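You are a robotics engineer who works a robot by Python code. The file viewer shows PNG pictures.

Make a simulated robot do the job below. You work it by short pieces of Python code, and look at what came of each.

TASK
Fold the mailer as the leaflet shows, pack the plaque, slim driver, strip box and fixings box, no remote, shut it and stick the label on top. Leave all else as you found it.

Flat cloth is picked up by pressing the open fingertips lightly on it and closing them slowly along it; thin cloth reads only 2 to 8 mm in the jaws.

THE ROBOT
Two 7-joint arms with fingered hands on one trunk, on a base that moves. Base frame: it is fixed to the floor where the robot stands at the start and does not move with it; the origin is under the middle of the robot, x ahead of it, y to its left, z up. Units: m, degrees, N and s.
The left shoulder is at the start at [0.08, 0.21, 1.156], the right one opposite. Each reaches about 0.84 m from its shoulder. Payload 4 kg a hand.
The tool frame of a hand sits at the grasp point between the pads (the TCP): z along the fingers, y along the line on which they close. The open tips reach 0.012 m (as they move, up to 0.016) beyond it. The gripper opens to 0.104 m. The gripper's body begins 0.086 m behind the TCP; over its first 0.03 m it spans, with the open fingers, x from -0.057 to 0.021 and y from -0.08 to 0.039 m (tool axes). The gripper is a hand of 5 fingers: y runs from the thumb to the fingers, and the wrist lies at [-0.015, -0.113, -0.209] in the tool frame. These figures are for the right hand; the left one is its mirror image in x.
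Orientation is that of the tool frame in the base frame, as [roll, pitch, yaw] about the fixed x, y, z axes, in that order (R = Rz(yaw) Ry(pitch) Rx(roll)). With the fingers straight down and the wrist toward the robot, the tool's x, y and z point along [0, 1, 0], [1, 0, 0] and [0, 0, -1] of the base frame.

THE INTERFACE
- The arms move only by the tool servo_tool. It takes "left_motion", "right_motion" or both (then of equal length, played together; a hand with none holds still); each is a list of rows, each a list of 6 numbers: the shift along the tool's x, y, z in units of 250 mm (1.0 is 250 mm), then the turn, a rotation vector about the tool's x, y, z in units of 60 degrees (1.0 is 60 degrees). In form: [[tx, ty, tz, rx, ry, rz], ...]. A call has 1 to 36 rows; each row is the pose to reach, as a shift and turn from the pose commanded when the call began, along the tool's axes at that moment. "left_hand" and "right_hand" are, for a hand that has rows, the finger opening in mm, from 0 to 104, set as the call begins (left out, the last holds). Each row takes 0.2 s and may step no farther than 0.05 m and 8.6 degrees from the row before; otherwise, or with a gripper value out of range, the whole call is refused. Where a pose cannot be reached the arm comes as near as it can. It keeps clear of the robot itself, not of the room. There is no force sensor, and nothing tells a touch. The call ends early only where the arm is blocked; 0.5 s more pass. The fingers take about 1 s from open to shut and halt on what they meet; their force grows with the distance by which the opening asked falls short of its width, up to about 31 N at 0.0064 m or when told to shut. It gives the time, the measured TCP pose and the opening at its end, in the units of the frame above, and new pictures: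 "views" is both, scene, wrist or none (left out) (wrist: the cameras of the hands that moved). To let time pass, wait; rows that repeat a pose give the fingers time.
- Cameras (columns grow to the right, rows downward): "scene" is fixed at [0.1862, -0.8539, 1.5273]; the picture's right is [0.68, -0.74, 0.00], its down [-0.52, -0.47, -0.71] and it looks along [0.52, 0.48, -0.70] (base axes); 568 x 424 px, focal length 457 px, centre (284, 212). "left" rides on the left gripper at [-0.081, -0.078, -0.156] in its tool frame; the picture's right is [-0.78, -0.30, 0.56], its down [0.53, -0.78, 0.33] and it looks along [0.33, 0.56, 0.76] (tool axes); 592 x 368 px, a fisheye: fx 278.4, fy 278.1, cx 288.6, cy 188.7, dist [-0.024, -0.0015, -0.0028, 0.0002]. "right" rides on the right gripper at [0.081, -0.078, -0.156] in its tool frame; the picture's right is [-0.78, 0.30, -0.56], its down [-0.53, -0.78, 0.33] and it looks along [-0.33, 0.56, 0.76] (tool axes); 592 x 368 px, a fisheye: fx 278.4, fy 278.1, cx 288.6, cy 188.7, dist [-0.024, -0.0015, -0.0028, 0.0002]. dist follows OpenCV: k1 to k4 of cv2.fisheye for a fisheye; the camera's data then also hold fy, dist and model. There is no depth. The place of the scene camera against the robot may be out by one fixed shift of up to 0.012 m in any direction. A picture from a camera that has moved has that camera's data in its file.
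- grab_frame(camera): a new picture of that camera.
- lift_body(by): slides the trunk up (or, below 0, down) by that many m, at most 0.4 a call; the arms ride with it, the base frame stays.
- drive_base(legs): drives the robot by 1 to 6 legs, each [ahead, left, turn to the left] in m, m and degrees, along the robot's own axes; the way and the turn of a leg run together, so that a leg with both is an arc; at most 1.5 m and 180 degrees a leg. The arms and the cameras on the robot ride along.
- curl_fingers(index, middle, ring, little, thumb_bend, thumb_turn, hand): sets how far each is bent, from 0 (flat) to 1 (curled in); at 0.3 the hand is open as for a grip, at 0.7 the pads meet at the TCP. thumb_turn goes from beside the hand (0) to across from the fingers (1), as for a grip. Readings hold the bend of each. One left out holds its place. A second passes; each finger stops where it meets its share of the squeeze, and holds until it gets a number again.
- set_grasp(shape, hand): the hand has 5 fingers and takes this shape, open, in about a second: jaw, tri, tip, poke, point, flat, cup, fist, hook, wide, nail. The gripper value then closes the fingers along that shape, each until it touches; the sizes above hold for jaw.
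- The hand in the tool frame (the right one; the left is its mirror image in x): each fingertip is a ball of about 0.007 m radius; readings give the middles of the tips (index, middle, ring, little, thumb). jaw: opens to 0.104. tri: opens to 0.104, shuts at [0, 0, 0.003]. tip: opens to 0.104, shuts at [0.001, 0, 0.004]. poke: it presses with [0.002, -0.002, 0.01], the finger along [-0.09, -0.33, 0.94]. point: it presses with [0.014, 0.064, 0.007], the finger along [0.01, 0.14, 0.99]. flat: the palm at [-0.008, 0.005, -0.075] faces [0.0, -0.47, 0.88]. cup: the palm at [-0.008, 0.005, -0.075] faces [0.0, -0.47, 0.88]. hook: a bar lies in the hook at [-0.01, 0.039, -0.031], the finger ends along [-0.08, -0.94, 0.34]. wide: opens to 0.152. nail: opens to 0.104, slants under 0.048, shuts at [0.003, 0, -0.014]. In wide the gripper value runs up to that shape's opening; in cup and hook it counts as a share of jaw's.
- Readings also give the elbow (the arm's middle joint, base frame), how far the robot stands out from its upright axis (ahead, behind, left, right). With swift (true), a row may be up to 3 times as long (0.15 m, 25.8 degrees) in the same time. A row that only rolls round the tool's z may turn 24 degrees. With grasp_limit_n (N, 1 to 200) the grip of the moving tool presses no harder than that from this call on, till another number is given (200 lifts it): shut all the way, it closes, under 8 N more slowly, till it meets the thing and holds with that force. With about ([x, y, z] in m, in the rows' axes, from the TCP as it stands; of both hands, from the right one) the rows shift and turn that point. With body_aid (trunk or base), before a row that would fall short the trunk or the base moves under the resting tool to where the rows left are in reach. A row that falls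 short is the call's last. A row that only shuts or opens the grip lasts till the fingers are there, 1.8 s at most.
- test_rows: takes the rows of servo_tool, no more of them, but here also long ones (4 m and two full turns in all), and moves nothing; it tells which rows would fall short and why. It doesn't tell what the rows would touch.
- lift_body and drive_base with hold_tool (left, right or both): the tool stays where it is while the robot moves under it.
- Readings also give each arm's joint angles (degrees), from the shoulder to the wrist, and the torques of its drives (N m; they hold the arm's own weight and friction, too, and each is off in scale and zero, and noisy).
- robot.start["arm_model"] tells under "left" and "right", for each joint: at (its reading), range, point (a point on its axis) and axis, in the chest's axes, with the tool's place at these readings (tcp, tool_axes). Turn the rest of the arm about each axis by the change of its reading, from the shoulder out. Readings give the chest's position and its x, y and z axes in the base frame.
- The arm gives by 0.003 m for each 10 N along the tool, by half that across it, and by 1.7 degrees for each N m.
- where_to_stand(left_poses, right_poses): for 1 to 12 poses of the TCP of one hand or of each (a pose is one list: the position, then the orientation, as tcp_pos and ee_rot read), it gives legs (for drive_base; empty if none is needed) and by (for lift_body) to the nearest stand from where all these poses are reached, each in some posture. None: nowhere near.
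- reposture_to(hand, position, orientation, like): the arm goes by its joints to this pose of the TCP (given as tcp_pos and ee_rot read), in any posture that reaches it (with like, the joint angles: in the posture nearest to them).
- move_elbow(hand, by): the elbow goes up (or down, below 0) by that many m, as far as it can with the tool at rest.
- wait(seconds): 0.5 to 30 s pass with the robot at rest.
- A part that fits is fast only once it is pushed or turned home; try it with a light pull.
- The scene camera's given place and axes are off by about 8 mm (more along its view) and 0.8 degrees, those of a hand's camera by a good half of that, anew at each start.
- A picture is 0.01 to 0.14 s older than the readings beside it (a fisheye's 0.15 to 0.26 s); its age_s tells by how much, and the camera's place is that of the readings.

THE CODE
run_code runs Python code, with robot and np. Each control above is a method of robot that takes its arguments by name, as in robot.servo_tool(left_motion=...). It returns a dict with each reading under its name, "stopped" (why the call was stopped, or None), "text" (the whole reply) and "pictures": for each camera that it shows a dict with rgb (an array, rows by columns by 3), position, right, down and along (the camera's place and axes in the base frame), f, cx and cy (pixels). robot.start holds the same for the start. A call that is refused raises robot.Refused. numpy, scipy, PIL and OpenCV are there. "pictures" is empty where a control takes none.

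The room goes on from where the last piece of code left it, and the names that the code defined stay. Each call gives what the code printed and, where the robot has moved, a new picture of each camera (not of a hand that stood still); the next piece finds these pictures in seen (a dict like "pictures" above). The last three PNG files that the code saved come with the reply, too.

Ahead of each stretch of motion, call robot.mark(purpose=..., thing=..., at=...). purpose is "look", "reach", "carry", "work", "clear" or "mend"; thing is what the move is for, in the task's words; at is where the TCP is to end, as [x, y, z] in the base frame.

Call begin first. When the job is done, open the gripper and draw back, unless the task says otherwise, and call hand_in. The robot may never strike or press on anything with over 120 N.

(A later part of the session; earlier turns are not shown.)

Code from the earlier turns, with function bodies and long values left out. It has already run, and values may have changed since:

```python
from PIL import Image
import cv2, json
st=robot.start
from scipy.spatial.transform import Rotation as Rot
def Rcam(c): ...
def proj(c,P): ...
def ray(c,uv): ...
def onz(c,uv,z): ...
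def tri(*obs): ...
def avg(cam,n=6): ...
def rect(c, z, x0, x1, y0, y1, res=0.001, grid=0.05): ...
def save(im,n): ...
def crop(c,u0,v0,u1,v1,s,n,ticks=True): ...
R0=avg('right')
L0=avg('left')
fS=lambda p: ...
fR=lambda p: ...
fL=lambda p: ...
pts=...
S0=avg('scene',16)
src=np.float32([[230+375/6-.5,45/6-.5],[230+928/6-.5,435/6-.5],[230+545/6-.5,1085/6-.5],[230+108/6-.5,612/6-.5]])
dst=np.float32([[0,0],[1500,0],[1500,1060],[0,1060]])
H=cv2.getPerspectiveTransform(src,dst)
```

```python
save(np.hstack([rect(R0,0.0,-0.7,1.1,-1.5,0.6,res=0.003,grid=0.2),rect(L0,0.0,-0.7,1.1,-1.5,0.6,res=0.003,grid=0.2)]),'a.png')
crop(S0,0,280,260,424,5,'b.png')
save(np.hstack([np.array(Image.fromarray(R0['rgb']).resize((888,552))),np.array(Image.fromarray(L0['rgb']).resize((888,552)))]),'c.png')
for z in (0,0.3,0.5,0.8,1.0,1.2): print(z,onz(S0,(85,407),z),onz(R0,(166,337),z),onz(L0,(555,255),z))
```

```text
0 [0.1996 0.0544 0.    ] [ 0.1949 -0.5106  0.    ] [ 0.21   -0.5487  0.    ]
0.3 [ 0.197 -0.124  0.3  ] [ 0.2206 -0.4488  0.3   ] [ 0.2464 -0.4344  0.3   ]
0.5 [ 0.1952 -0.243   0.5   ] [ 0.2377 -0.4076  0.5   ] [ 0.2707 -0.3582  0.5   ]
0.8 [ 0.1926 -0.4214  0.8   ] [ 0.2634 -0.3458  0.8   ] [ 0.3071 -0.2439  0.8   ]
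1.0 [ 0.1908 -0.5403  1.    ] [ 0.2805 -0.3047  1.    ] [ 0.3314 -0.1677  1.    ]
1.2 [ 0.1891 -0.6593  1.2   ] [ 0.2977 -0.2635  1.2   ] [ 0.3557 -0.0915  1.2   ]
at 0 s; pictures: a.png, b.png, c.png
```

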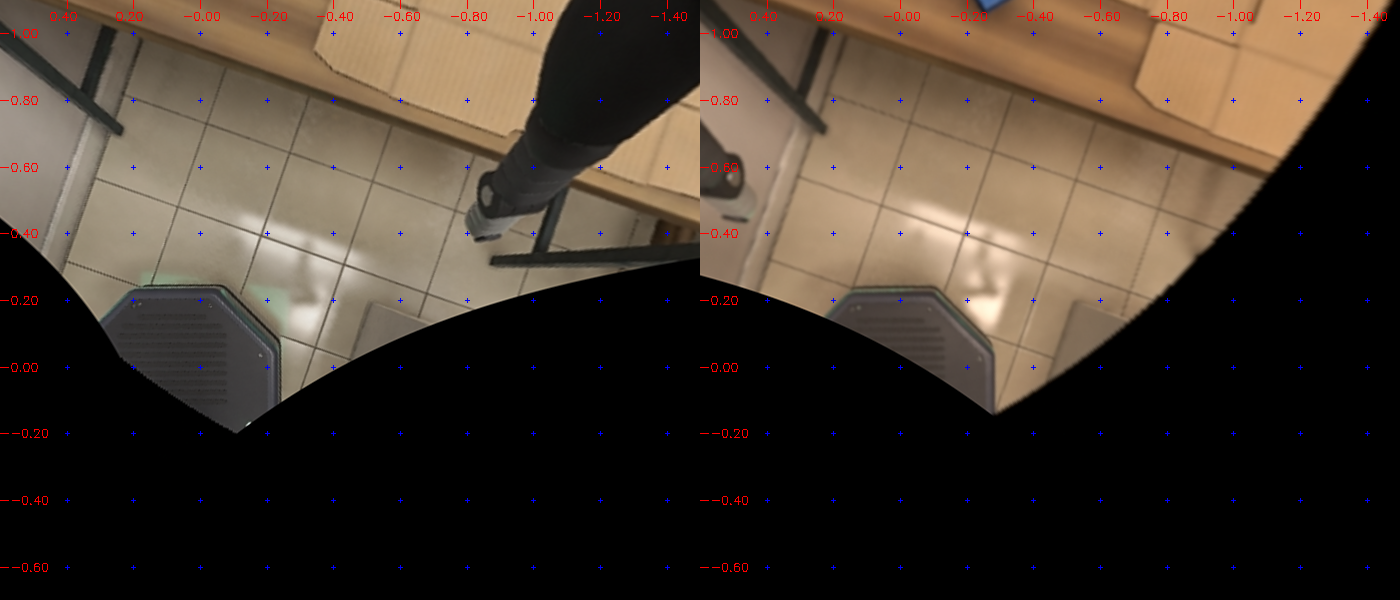

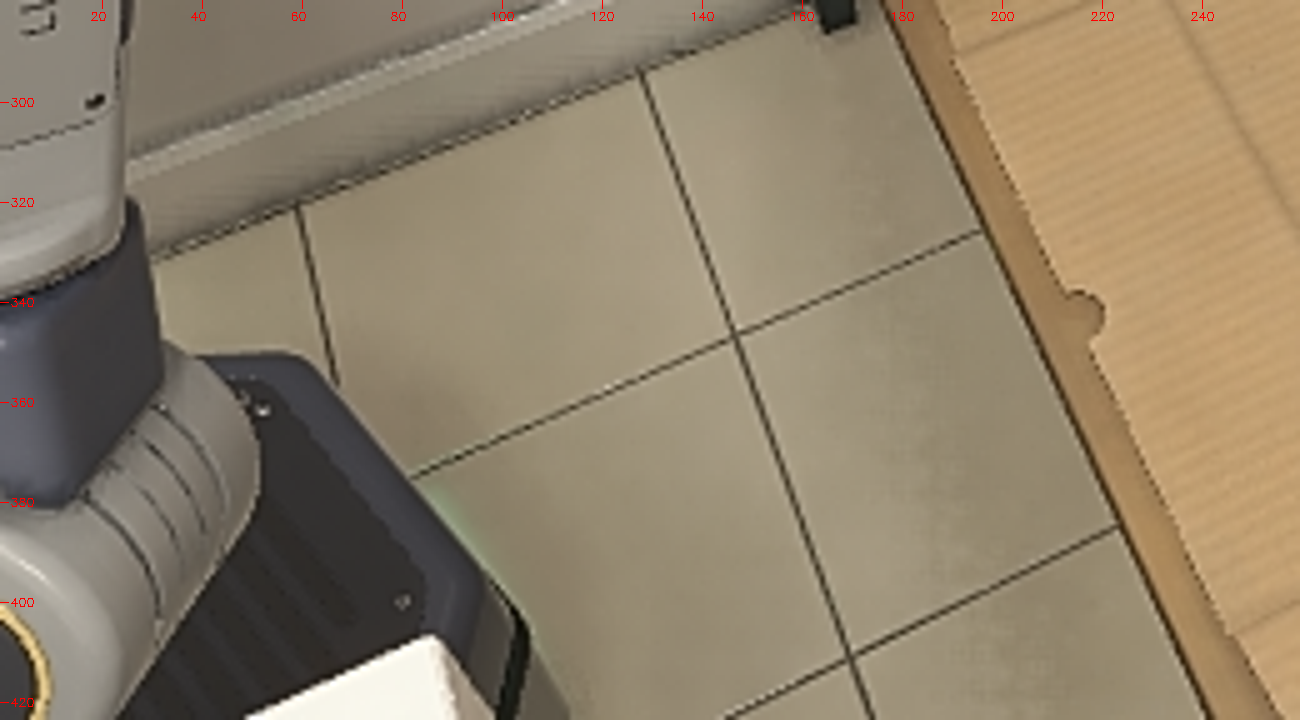

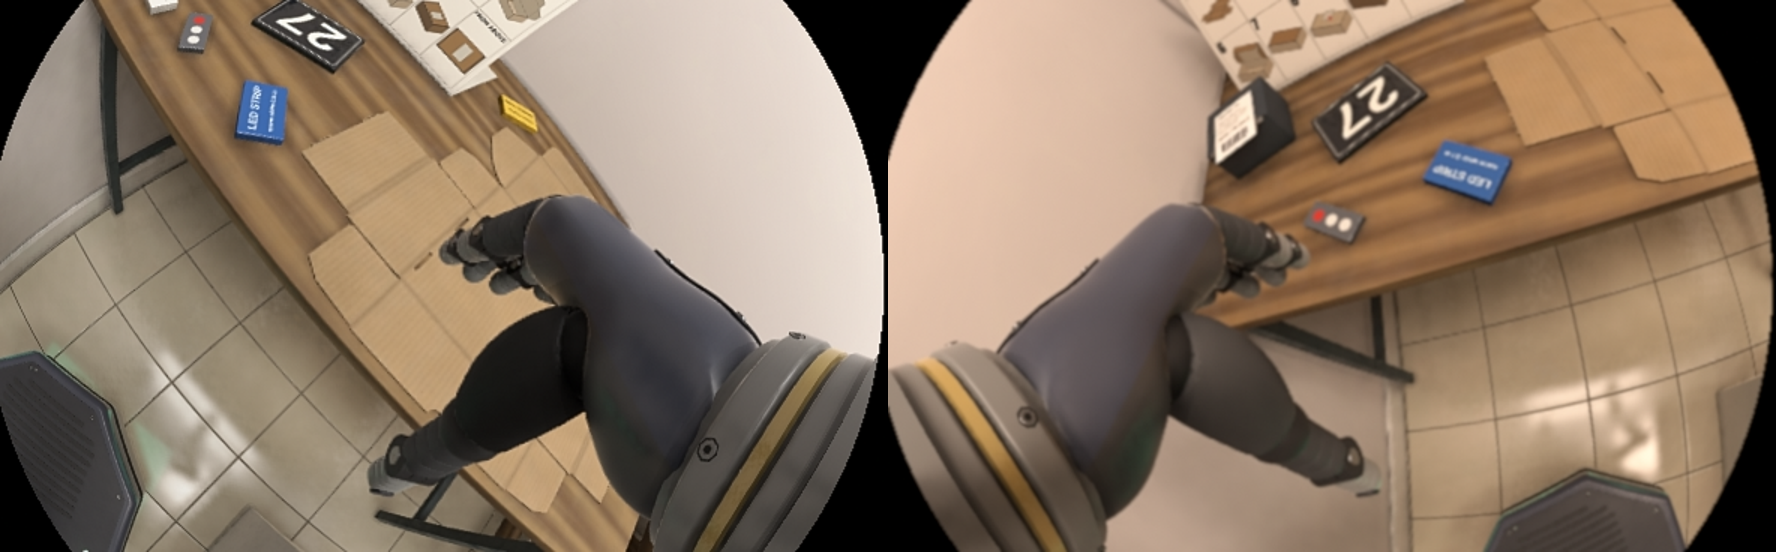

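```python
AM=robot.start['arm_model']
def pose_of(r,h):
    return np.array(r[h+'_tcp_pos']),Rot.from_euler('xyz',r[h+'_ee_rot'],degrees=True).as_matrix()
def tips(r,h):
    p,R=pose_of(r,h); return p+np.array(r[h+'_fingertips'])@R.T
def fk(h,q):
    m=AM[h]; R=np.eye(3); t=np.zeros(3); P=[];Ax=[]
    for i in range(7):
        a=np.array(m['axis'][i]); a=a/np.linalg.norm(a); p=np.array(m['point'][i])
        P.append(R@p+t); Ax.append(R@a)
        Ri=Rot.from_rotvec(a*np.radians(q[i]-m['at'][i])).as_matrix()
        t=t+R@(p-Ri@p); R=R@Ri
    return R@np.array(m['tcp'])+t, R@np.array(m['tool_axes']).T, np.array(P), np.array(Ax)
for h in ('left','right'):
    p,R,P,Ax=fk(h,[0]*7); print(h,p,R,P,Ax,sep='\n')
def overlay(c,pts,box,s,n,rad=None):
    u0,v0,u1,v1=box
    im=np.array(Image.fromarray(c['rgb'][v0:v1,u0:u1]).resize(((u1-u0)*s,(v1-v0)*s),Image.BICUBIC))
    for P in pts:
        uv=proj(c,P)[0]; d=np.linalg.norm(np.array(P)-c['position'])
        cv2.circle(im,(int((uv[0]-u0+.5)*s),int((uv[1]-v0+.5)*s)),max(1,int((rad or 0.007)/d*c['f']*s)),(255,0,0),1)
    if n: save(im,n)
    return im
overlay(R0,tips(st,'right'),(220,120,400,350),4,'a.png')
overlay(L0,tips(st,'left'),(170,120,350,350),4,'b.png')
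overlay(S0,np.r_[tips(st,'left'),tips(st,'right')],(0,90,200,290),5,'c.png')
```

```text
left
[ 0.0441  0.1955 -0.8356]
[[ 0.0001  0.7998 -0.6003]
 [ 1.     -0.001  -0.0013]
 [-0.0016 -0.6003 -0.7998]]
[[ 0.0777  0.2119  0.0699]
 [ 0.0779  0.2119 -0.0001]
 [ 0.078   0.2116 -0.0901]
 [ 0.0584  0.2113 -0.3001]
 [ 0.0786  0.2111 -0.3961]
 [ 0.079   0.2108 -0.6002]
 [ 0.0791  0.2107 -0.6702]]
[[-0.0019  0.0015  1.    ]
 [ 0.0001 -1.      0.0015]
 [-0.0019  0.0016  1.    ]
 [ 0.     -1.      0.0016]
 [-0.0019  0.0017  1.    ]
 [-0.     -1.      0.0016]
 [-0.0019  0.0016  1.    ]]
right
[ 0.0442 -0.1944 -0.835 ]
[[-0.      0.7998 -0.6003]
 [ 1.     -0.001  -0.0013]
 [-0.0016 -0.6003 -0.7998]]
[[ 0.0777 -0.2081  0.0706]
 [ 0.0778 -0.2081  0.0006]
 [ 0.078  -0.2083 -0.0894]
 [ 0.0584 -0.2087 -0.2995]
 [ 0.0786 -0.2088 -0.3955]
 [ 0.079  -0.209  -0.5995]
 [ 0.0792 -0.2092 -0.6695]]
[[ 0.0019 -0.0015 -1.    ]
 [ 0.     -1.      0.0016]
 [ 0.0018 -0.0016 -1.    ]
 [ 0.     -1.      0.0016]
 [ 0.0019 -0.0016 -1.    ]
 [ 0.0001 -1.      0.0016]
 [ 0.0019 -0.0016 -1.    ]]
at 0 s; pictures: a.png, b.png, c.png
```

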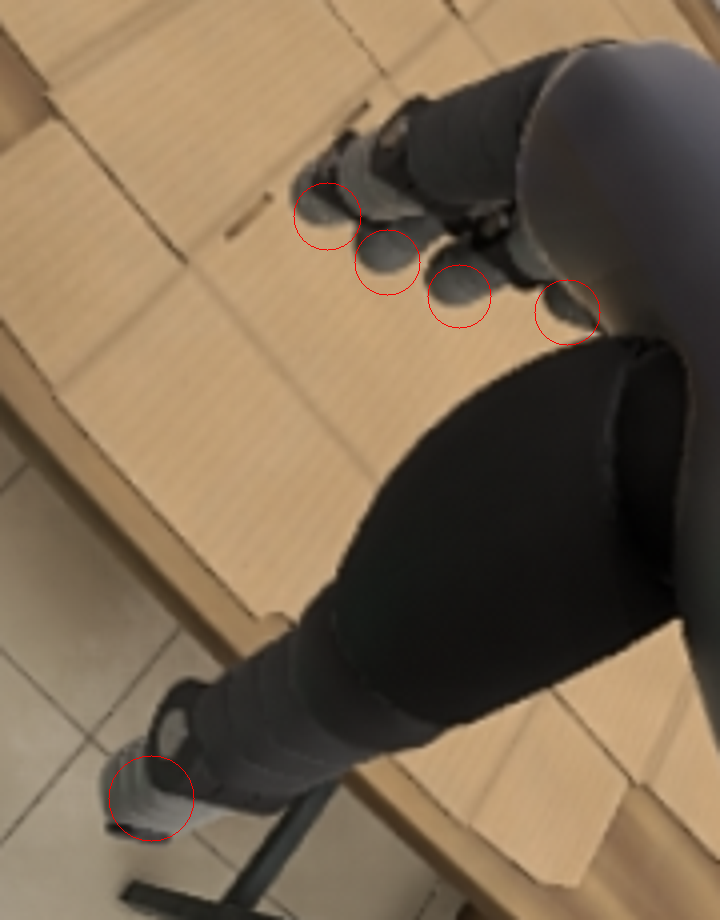

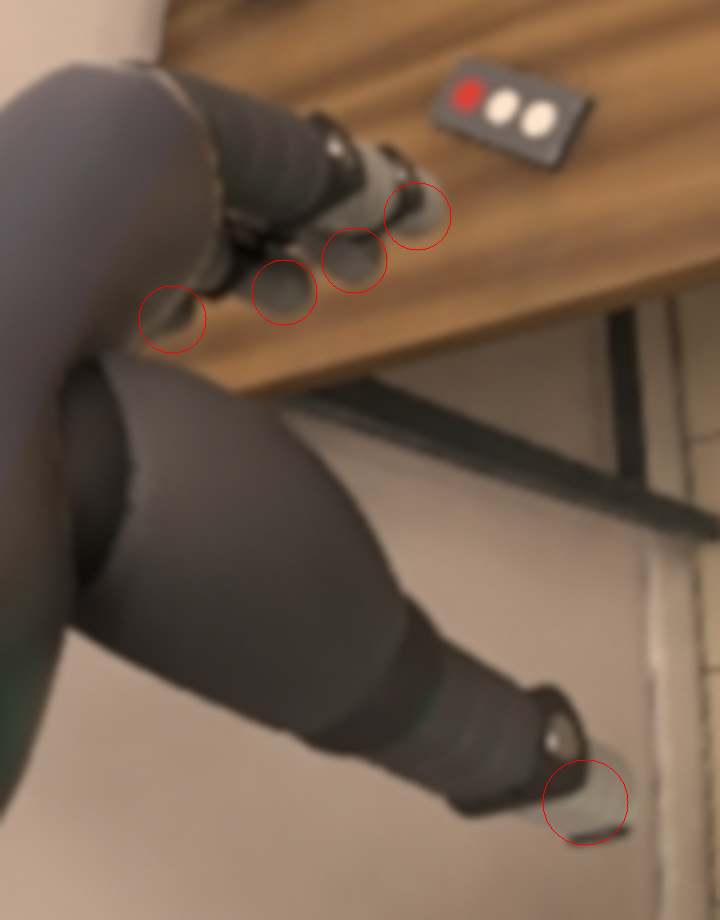

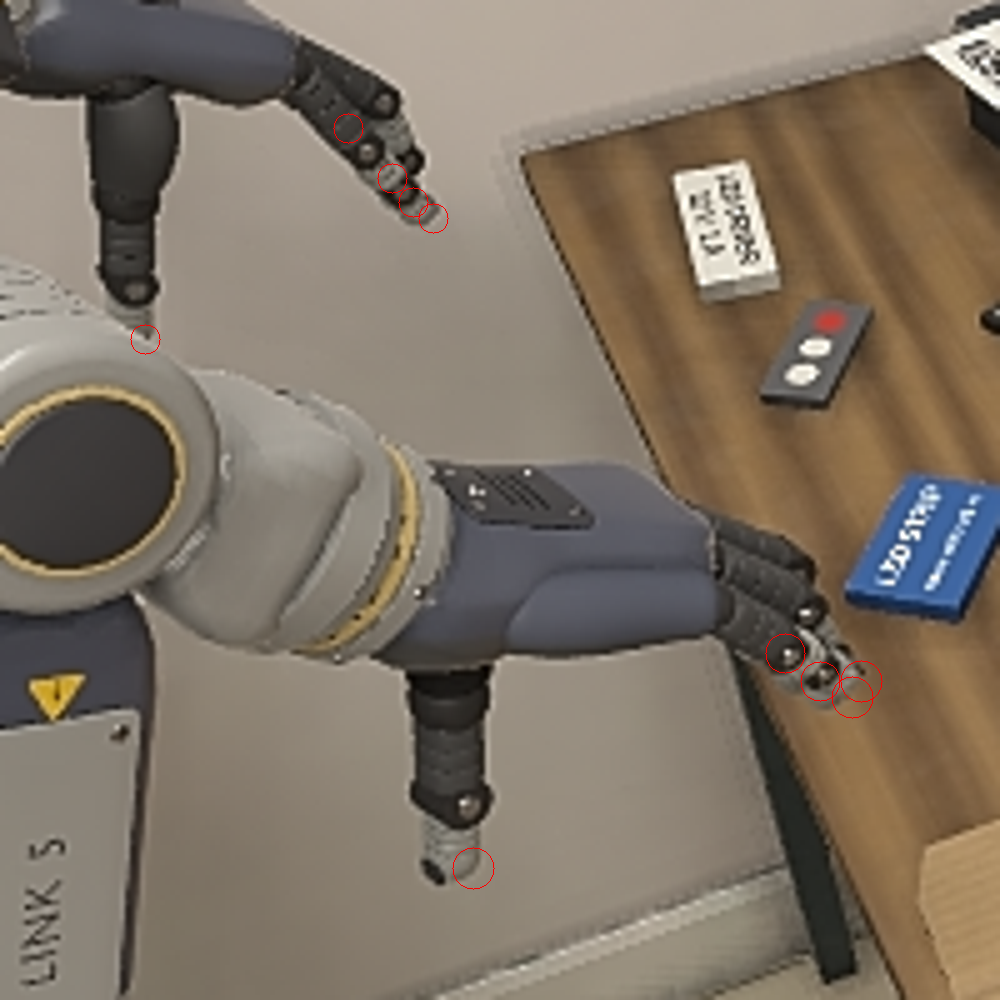

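```python
robot.mark(purpose='reach',thing='mailer',at=[0.372,-0.355,1.196])
r=robot.lift_body(by=0.20)
print(r['text'])
S1=avg('scene',4); R1=avg('right',8); L1=avg('left',8)
crop(R1,150,0,450,200,5,'a.png'); crop(L1,130,0,430,200,5,'b.png')
```

```text
time: 3.0
left_tcp_pos: [0.4273, -0.0293, 1.1907]
left_ee_rot: [-179.8, -0.1, 89.9]
left_grip_width: 0.1038
left_shape: jaw
left_bend: [0.3, 0.3, 0.3, 0.3, 0.3, 0.97]
left_fingertips: [[-0.0062, 0.0582, 0.0033], [0.0111, 0.059, 0.0039], [0.0279, 0.0604, 0.0005], [0.0434, 0.0559, -0.0188], [-0.0001, -0.0588, 0.0014]]
left_joint angles: [-55.4, 45.8, 14.3, 107.0, -38.5, -115.4, 14.4]
left_joint torques: [0.86, 8.99, -1.85, 1.56, -0.38, 0.59, -0.08]
left_elbow: [0.1907, 0.04, 1.1294]
right_tcp_pos: [0.371, -0.3554, 1.1956]
right_ee_rot: [-179.8, -0.1, 90.0]
right_grip_width: 0.1033
right_shape: jaw
right_bend: [0.3, 0.3, 0.3, 0.3, 0.3, 0.97]
right_fingertips: [[0.0059, 0.0584, 0.0029], [-0.0113, 0.0589, 0.0042], [-0.0284, 0.0597, 0.0003], [-0.0421, 0.0567, -0.0192], [0.0003, -0.059, 0.0021]]
right_joint angles: [73.2, 46.8, -34.9, 125.0, 54.7, -115.4, 6.1]
right_joint torques: [-0.05, 8.7, 2.05, 1.06, 0.02, 0.77, 0.07]
right_elbow: [0.1295, -0.4136, 1.135]
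trunk travel left (down, up): [-0.731, 0.109]
robot x, y, heading: [-0.0007, -0.0014, 0.6]
stands out: [0.504, 0.27, 0.299, 0.487]
chest position: [0.0033, -0.0028, 1.3554]
chest axes: [[1.0, 0.0, -0.002], [0.0, 1.0, 0.0017], [0.002, -0.0017, 1.0]]
at 3 s; pictures: scene, right, left, a.png, b.png
```

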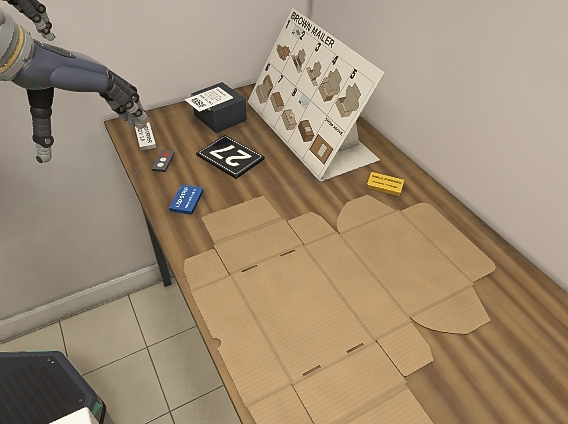

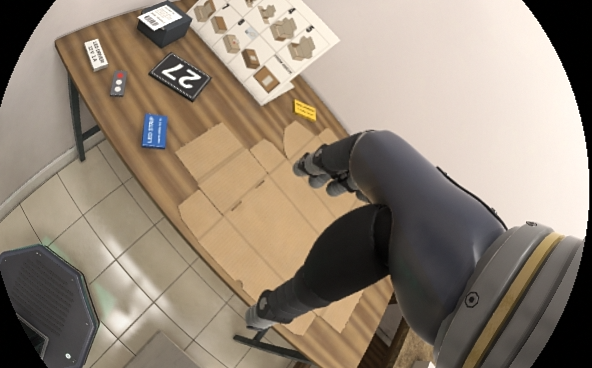

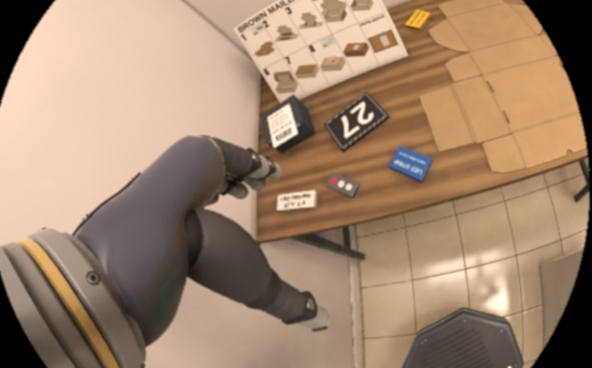

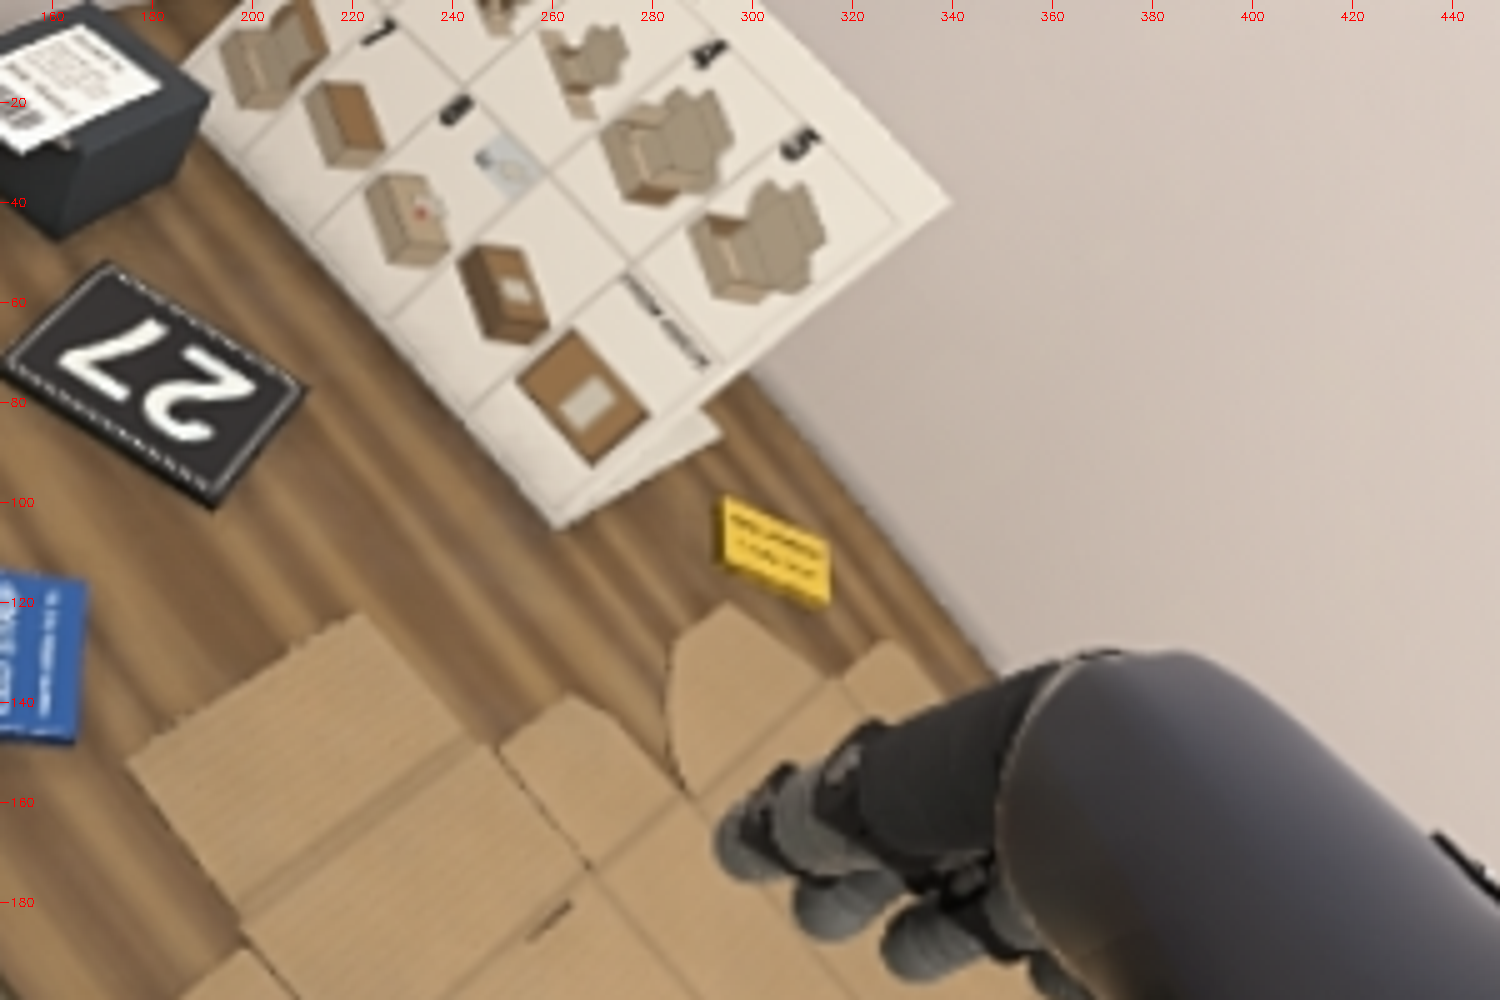

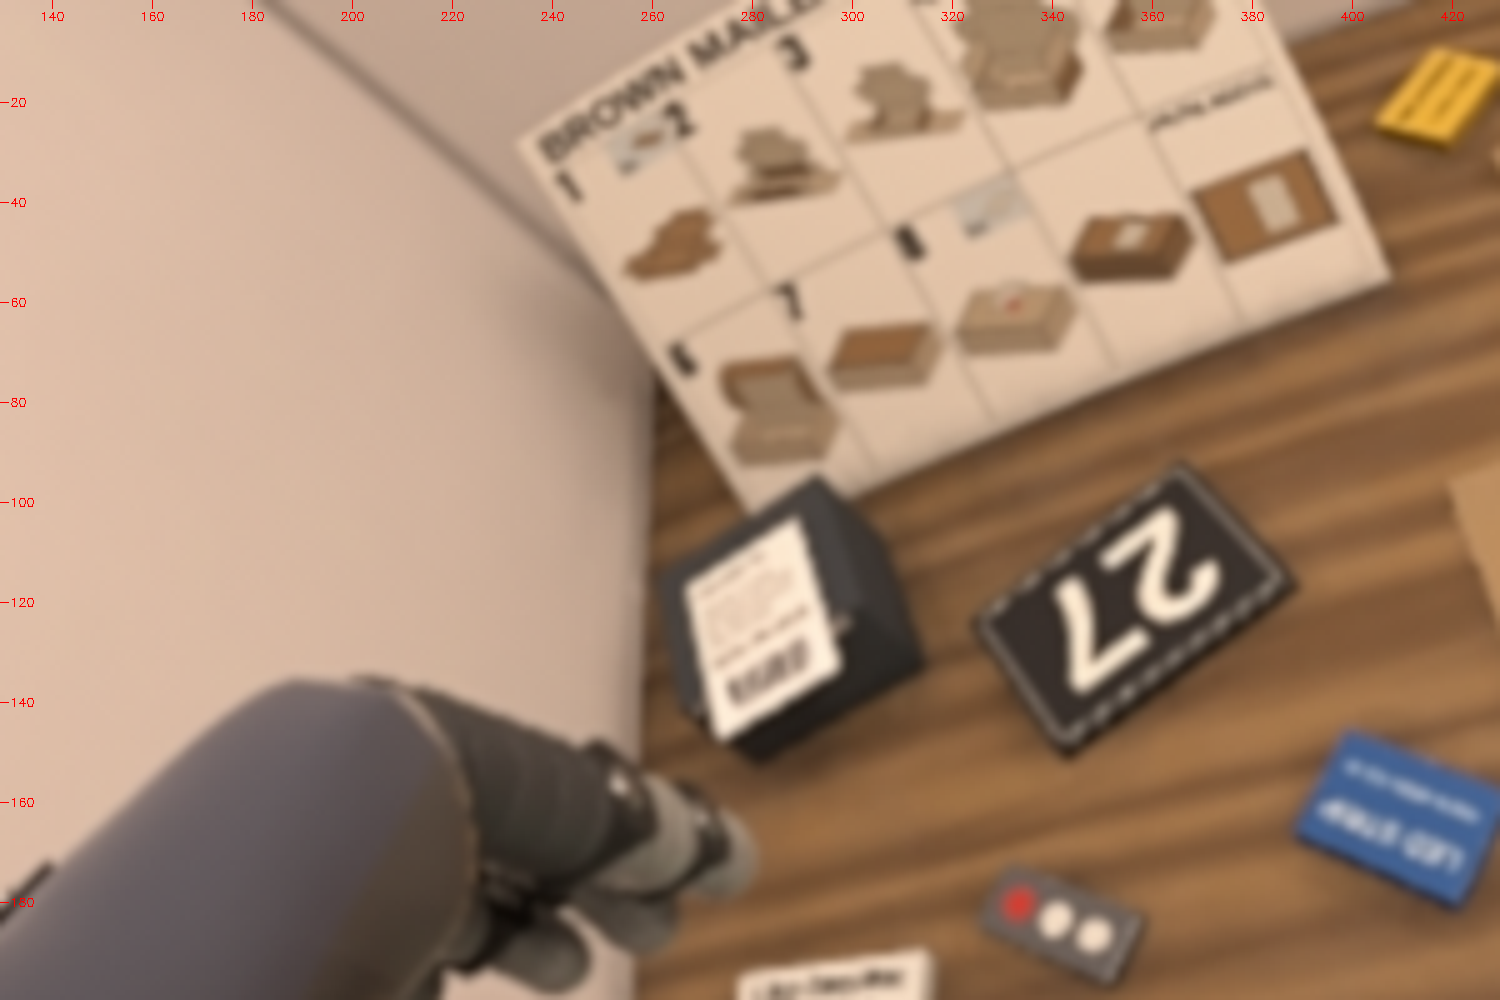

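```python
from scipy.optimize import least_squares
def patch(c,x,y,z,half=0.03,res=0.001):
    im=rect(c,z,x-half,x+half,y-half,y+half,res=res,grid=0)
    g=cv2.cvtColor(im,cv2.COLOR_RGB2GRAY).astype(np.float32)
    return cv2.GaussianBlur(g,(0,0),1.5)-cv2.GaussianBlur(g,(0,0),6)
def match(cref,c,x,y,z,half=0.022,sr=0.022):
    A=patch(cref,x,y,z,half); B=patch(c,x,y,z,half+sr)
    M=cv2.matchTemplate(B,A,cv2.TM_CCOEFF_NORMED); _,mx,_,(j,i)=cv2.minMaxLoc(M)
    if not(0<i<M.shape[0]-1 and 0<j<M.shape[1]-1): return None,0
    di=0.5*(M[i-1,j]-M[i+1,j])/(M[i-1,j]-2*M[i,j]+M[i+1,j]); dj=0.5*(M[i,j-1]-M[i,j+1])/(M[i,j-1]-2*M[i,j]+M[i,j+1])
    n=round(sr/0.001)
    return np.array([x-(i+di-n)*0.001,y-(j+dj-n)*0.001,z]),mx
feat=[(0.528,-0.393),(0.690,-0.450),(0.595,-0.226),(0.74,-0.278),(0.49,-0.296),(0.775,-0.395),(0.555,-0.31),(0.715,-0.378),(0.765,-0.487),(0.91,-0.455),(0.91,-0.545),(0.975,-0.57),(0.565,-0.41),(0.648,-0.44),(0.41,-0.487),(0.443,-0.636),(0.603,-0.692),(0.568,-0.673),(0.483,-0.644),(0.42,-0.70),(0.875,-0.342)]
views={'S':S1,'R0':R0,'L0':L0,'R1':R1,'L1':L1}
obs=[]
for i,(x,y) in enumerate(feat):
    o={'S':proj(S1,[x,y,0.794])[0]}; s=''
    for k in ('R0','L0','R1','L1'):
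        p,m=match(S1,views[k],x,y,0.794)
        if p is not None and m>0.6:
            o[k]=proj(views[k],p)[0]; s+=f' {k}:{(p[0]-x)*1000:.1f},{(p[1]-y)*1000:.1f}({m:.2f})'
    obs.append(o); print(i,x,y,s)
crop(L1,480,200,592,368,6,'a.png'); crop(R1,80,300,250,368,6,'b.png'); crop(R1,330,270,470,368,6,'c.png')
```

```text
0 0.528 -0.393  R0:7.6,2.3(0.93) L0:8.9,3.0(0.91) R1:10.8,1.1(0.92) L1:13.3,-0.7(0.86)
1 0.69 -0.45  L0:11.2,4.1(0.81) R1:14.5,2.2(0.82) L1:17.1,0.3(0.79)
2 0.595 -0.226  R0:8.4,0.6(0.88) L0:8.7,0.3(0.88) R1:11.2,1.3(0.90) L1:13.9,-1.0(0.87)
3 0.74 -0.278  R0:9.2,3.0(0.90) L0:9.7,2.3(0.83) R1:13.9,2.7(0.90) L1:16.2,0.7(0.85)
4 0.49 -0.296  R0:8.1,0.5(0.87) L0:9.0,0.6(0.88) R1:10.7,0.3(0.89) L1:12.9,-1.7(0.85)
5 0.775 -0.395  R0:10.9,3.2(0.91) R1:16.1,2.4(0.92) L1:19.1,-0.7(0.88)
6 0.555 -0.31  R0:7.7,1.4(0.95) L0:8.7,1.6(0.92) R1:10.8,0.9(0.95) L1:13.2,-1.0(0.89)
7 0.715 -0.378  R0:10.1,3.1(0.86) L0:10.4,2.8(0.83) R1:14.3,2.3(0.89) L1:17.0,0.2(0.82)
8 0.765 -0.487  R0:12.2,3.8(0.83) R1:17.4,2.5(0.74) L1:19.7,0.2(0.85)
9 0.91 -0.455  R0:13.5,4.9(0.86) R1:20.2,3.3(0.86)
10 0.91 -0.545  R0:15.1,5.2(0.89)
11 0.975 -0.57  R0:15.6,4.9(0.84)
12 0.565 -0.41  R0:7.5,2.2(0.82) L0:8.8,2.8(0.91) R1:11.1,0.9(0.91) L1:14.1,-0.8(0.85)
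13 0.648 -0.44  L0:11.0,3.1(0.88) R1:14.3,1.1(0.92) L1:17.5,-0.6(0.81)
14 0.41 -0.487  R1:6.9,-0.9(0.67) L1:10.1,-1.4(0.65)
15 0.443 -0.636 
16 0.603 -0.692 
17 0.568 -0.673 
18 0.483 -0.644 
19 0.42 -0.7 
20 0.875 -0.342  R0:14.9,5.2(0.69) R1:19.1,5.5(0.77) L1:21.5,1.9(0.69)
at 3 s; pictures: a.png, b.png, c.png
```

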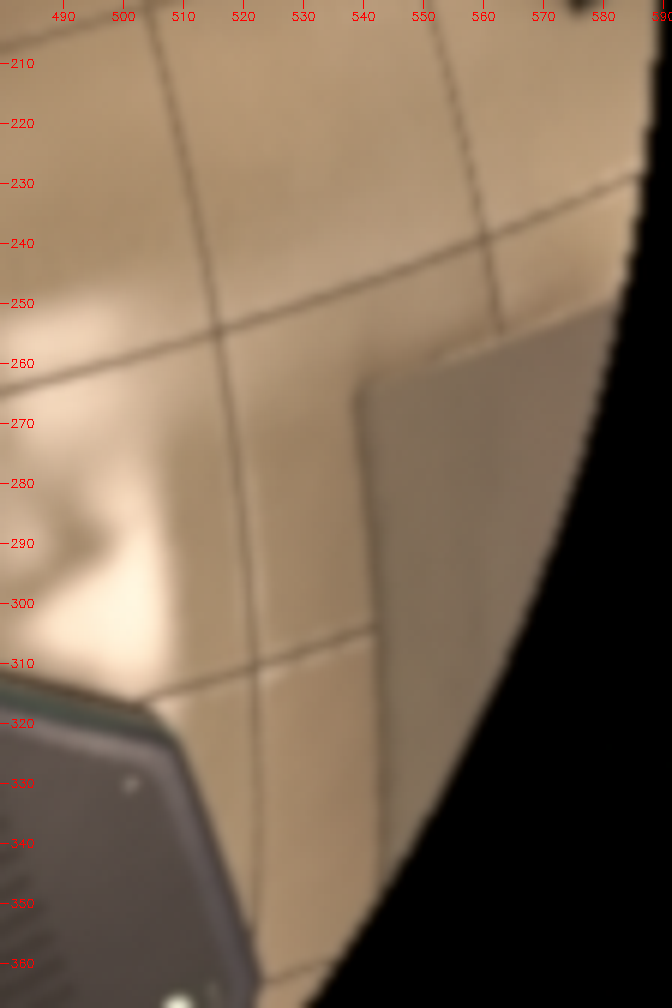

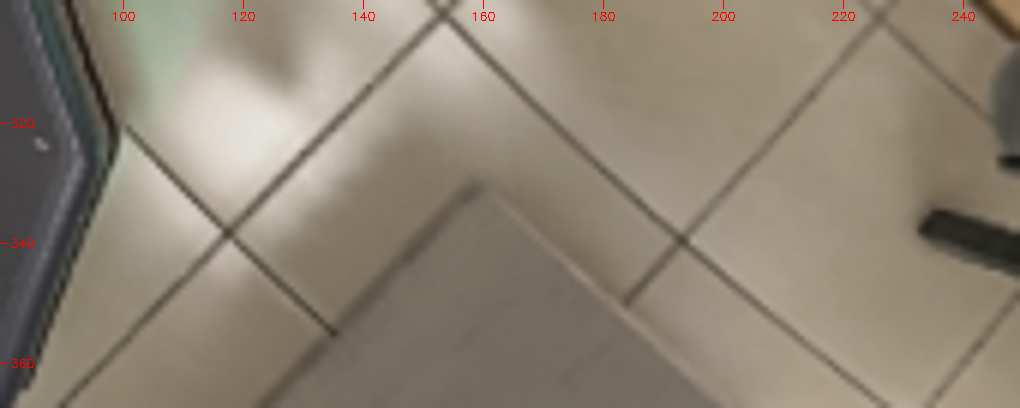

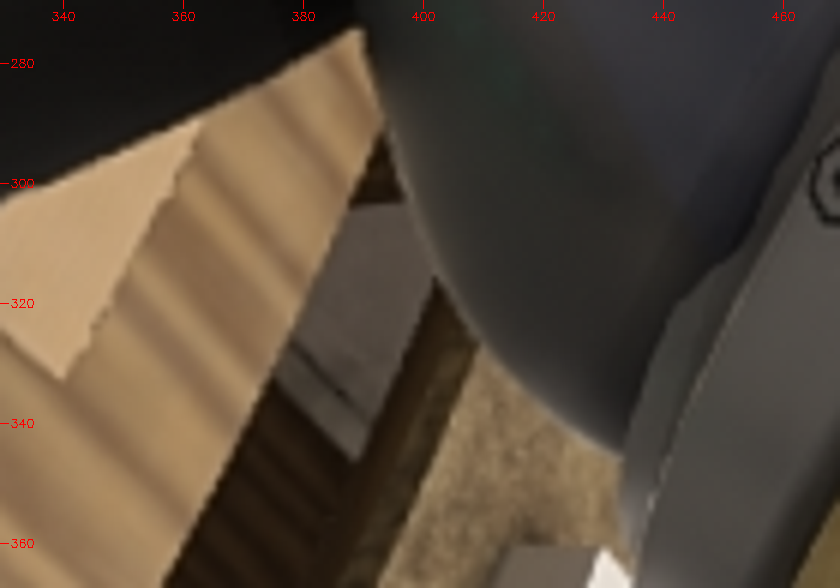

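```python
CAL={'scene':np.zeros(6),'right':np.zeros(6),'left':np.zeros(6)}
def fix(c,name,d=None):
    d=CAL[name] if d is None else d
    c0=c.get('raw',c); R=Rcam(c0); R2=R@Rot.from_rotvec(d[3:]).as_matrix()
    o=dict(c0); o['rgb']=c['rgb']; o['raw']={k:v for k,v in c0.items() if k!='rgb'}; o['position']=c0['position']+R@d[:3]; o['right'],o['down'],o['along']=R2.T
    return o
camname={'S':'scene','R0':'right','R1':'right','L0':'left','L1':'left'}
tR=tips(st,'right'); tL=tips(st,'left')
known=[('R0',tR[0],(220+325/4-.5,120+197/4-.5),2.5),('R0',tR[1],(220+385/4-.5,120+245/4-.5),2.5),('R0',tR[2],(220+455/4-.5,120+278/4-.5),2.5),('R0',tR[4],(220+145/4-.5,120+795/4-.5),2.5),
('L0',tL[0],(170+418/4-.5,120+207/4-.5),2.5),('L0',tL[1],(170+355/4-.5,120+255/4-.5),2.5),('L0',tL[2],(170+285/4-.5,120+288/4-.5),2.5),('L0',tL[4],(170+595/4-.5,120+797/4-.5),2.5),
('S',tR[4],(450/5-.5,90+860/5-.5),1.2),('S',tL[0],(425/5-.5,90+210/5-.5),1.2),('S',tR[1],(835/5-.5,90+690/5-.5),1.2)]
good=[i for i,o in enumerate(obs) if len(o)>1]
def res(p):
    D={'scene':p[:6],'right':p[6:12],'left':p[12:18]}; z=p[18]; out=[]
    V={k:fix(views[k],camname[k],D[camname[k]]) for k in views}
    for n,i in enumerate(good):
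        P=[p[19+2*n],p[20+2*n],z]
        for k,uv in obs[i].items(): out+=list((proj(V[k],P)[0]-uv)/0.3)
    for k,P,uv,s in known: out+=list((proj(V[k],P)[0]-uv)/s)
    out+=list(p[:3]/0.008)+list(p[3:6]/np.radians(0.6))
    for d in (p[6:12],p[12:18]): out+=list(d[:3]/0.003)+list(d[3:]/np.radians(0.35))
    return np.array(out)
p0=np.r_[np.zeros(18),0.794,np.array([feat[i] for i in good]).ravel()]
sol=least_squares(res,p0,x_scale=0.01,loss='soft_l1')
p=sol.x; print(p[:6],p[6:12],p[12:18],p[18],np.sqrt(np.mean(sol.fun**2)))
C=np.linalg.inv(sol.jac.T@sol.jac); print(np.sqrt(np.diag(C))[:21])
CAL={'scene':p[:6],'right':p[6:12],'left':p[12:18]}; ZB=p[18]
print(p[19:].reshape(-1,2))
print(tri((fix(L1,'left'),(539.5,264)),(fix(R1,'right'),(159.5,330.5))), onz(fix(L1,'left'),(539.5,264),0),onz(fix(R1,'right'),(159.5,330.5),0))
```

```text
[ 0.0017 -0.0007 -0.0142  0.      0.0127 -0.0132] [ 0.0007  0.0031  0.002  -0.0015  0.0001 -0.0018] [-0.0026  0.0001 -0.     -0.0072  0.0045  0.0026] 0.7814315661979502 0.7746254813753796
[0.0039 0.0041 0.0037 0.0039 0.0042 0.0029 0.0009 0.001  0.0014 0.0024 0.002  0.0026 0.001  0.0009 0.0014 0.0026 0.0018 0.0026 0.0015 0.0015 0.0012]
[[ 0.5411 -0.3975]
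 [ 0.7099 -0.4543]
 [ 0.6098 -0.2273]
 [ 0.7596 -0.2784]
 [ 0.502  -0.2996]
 [ 0.7977 -0.398 ]
 [ 0.5686 -0.313 ]
 [ 0.7349 -0.3808]
 [ 0.7887 -0.4918]
 [ 0.9394 -0.4581]
 [ 0.9412 -0.5506]
 [ 1.0095 -0.5765]
 [ 0.5792 -0.4149]
 [ 0.6667 -0.4449]
 [ 0.4182 -0.4953]
 [ 0.9022 -0.3416]]
(array([ 0.1957, -0.5088,  0.0521]), [0.002011880029069477, 0.0020141126836435274]) [ 0.191  -0.5262  0.    ] [ 0.1902 -0.5167  0.    ]
at 3 s; pictures: none, as the robot has not moved
```

```python
TH=np.radians(-18.8)
def setroom(th):
    global TH,RM
    TH=th; RM=Rot.from_euler('z',th).as_matrix()
setroom(TH)
W=lambda p: np.array(p,float)@RM.T      # room -> base
Wi=lambda p: np.array(p,float)@RM       # base -> room
def rrect(c,z,u0,u1,v0,v1,res=0.001,grid=0.05,M=None):
    us=np.arange(u1,u0,-res); vs=np.arange(v1,v0,-res)
    U,V=np.meshgrid(us,vs,indexing='ij')
    P=np.c_[U.ravel(),V.ravel(),np.full(U.size,z)]
    if M is not None: P=M(P)
    uv=proj(c,W(P)).astype(np.float32)
    im=np.ascontiguousarray(cv2.remap(c['rgb'],uv[:,0].reshape(U.shape),uv[:,1].reshape(U.shape),cv2.INTER_CUBIC))
    if grid:
        for x in np.arange(np.ceil(u0/grid)*grid,u1,grid):
            i=int(round((u1-x)/res)); cv2.line(im,(0,i),(8,i),(255,0,0),1); cv2.putText(im,f'{x:.2f}',(10,i+4),0,0.4,(255,0,0),1)
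            for y in np.arange(np.ceil(v0/grid)*grid,v1,grid):
                j=int(round((v1-y)/res)); cv2.drawMarker(im,(j,i),(0,0,255),cv2.MARKER_CROSS,5,1)
        for y in np.arange(np.ceil(v0/grid)*grid,v1,grid):
            j=int(round((v1-y)/res)); cv2.line(im,(j,0),(j,8),(255,0,0),1); cv2.putText(im,f'{y:.2f}',(j-18,20),0,0.4,(255,0,0),1)
    return im
Sf=fix(S0,'scene')
save(rrect(Sf,ZB,0.5,1.2,-0.7,0.05,res=0.0005),'a.png')
save(rrect(Sf,ZB,0.5,1.25,-0.25,0.55,res=0.0006),'b.png')
```

```text
at 3 s; pictures: a.png, b.png
```

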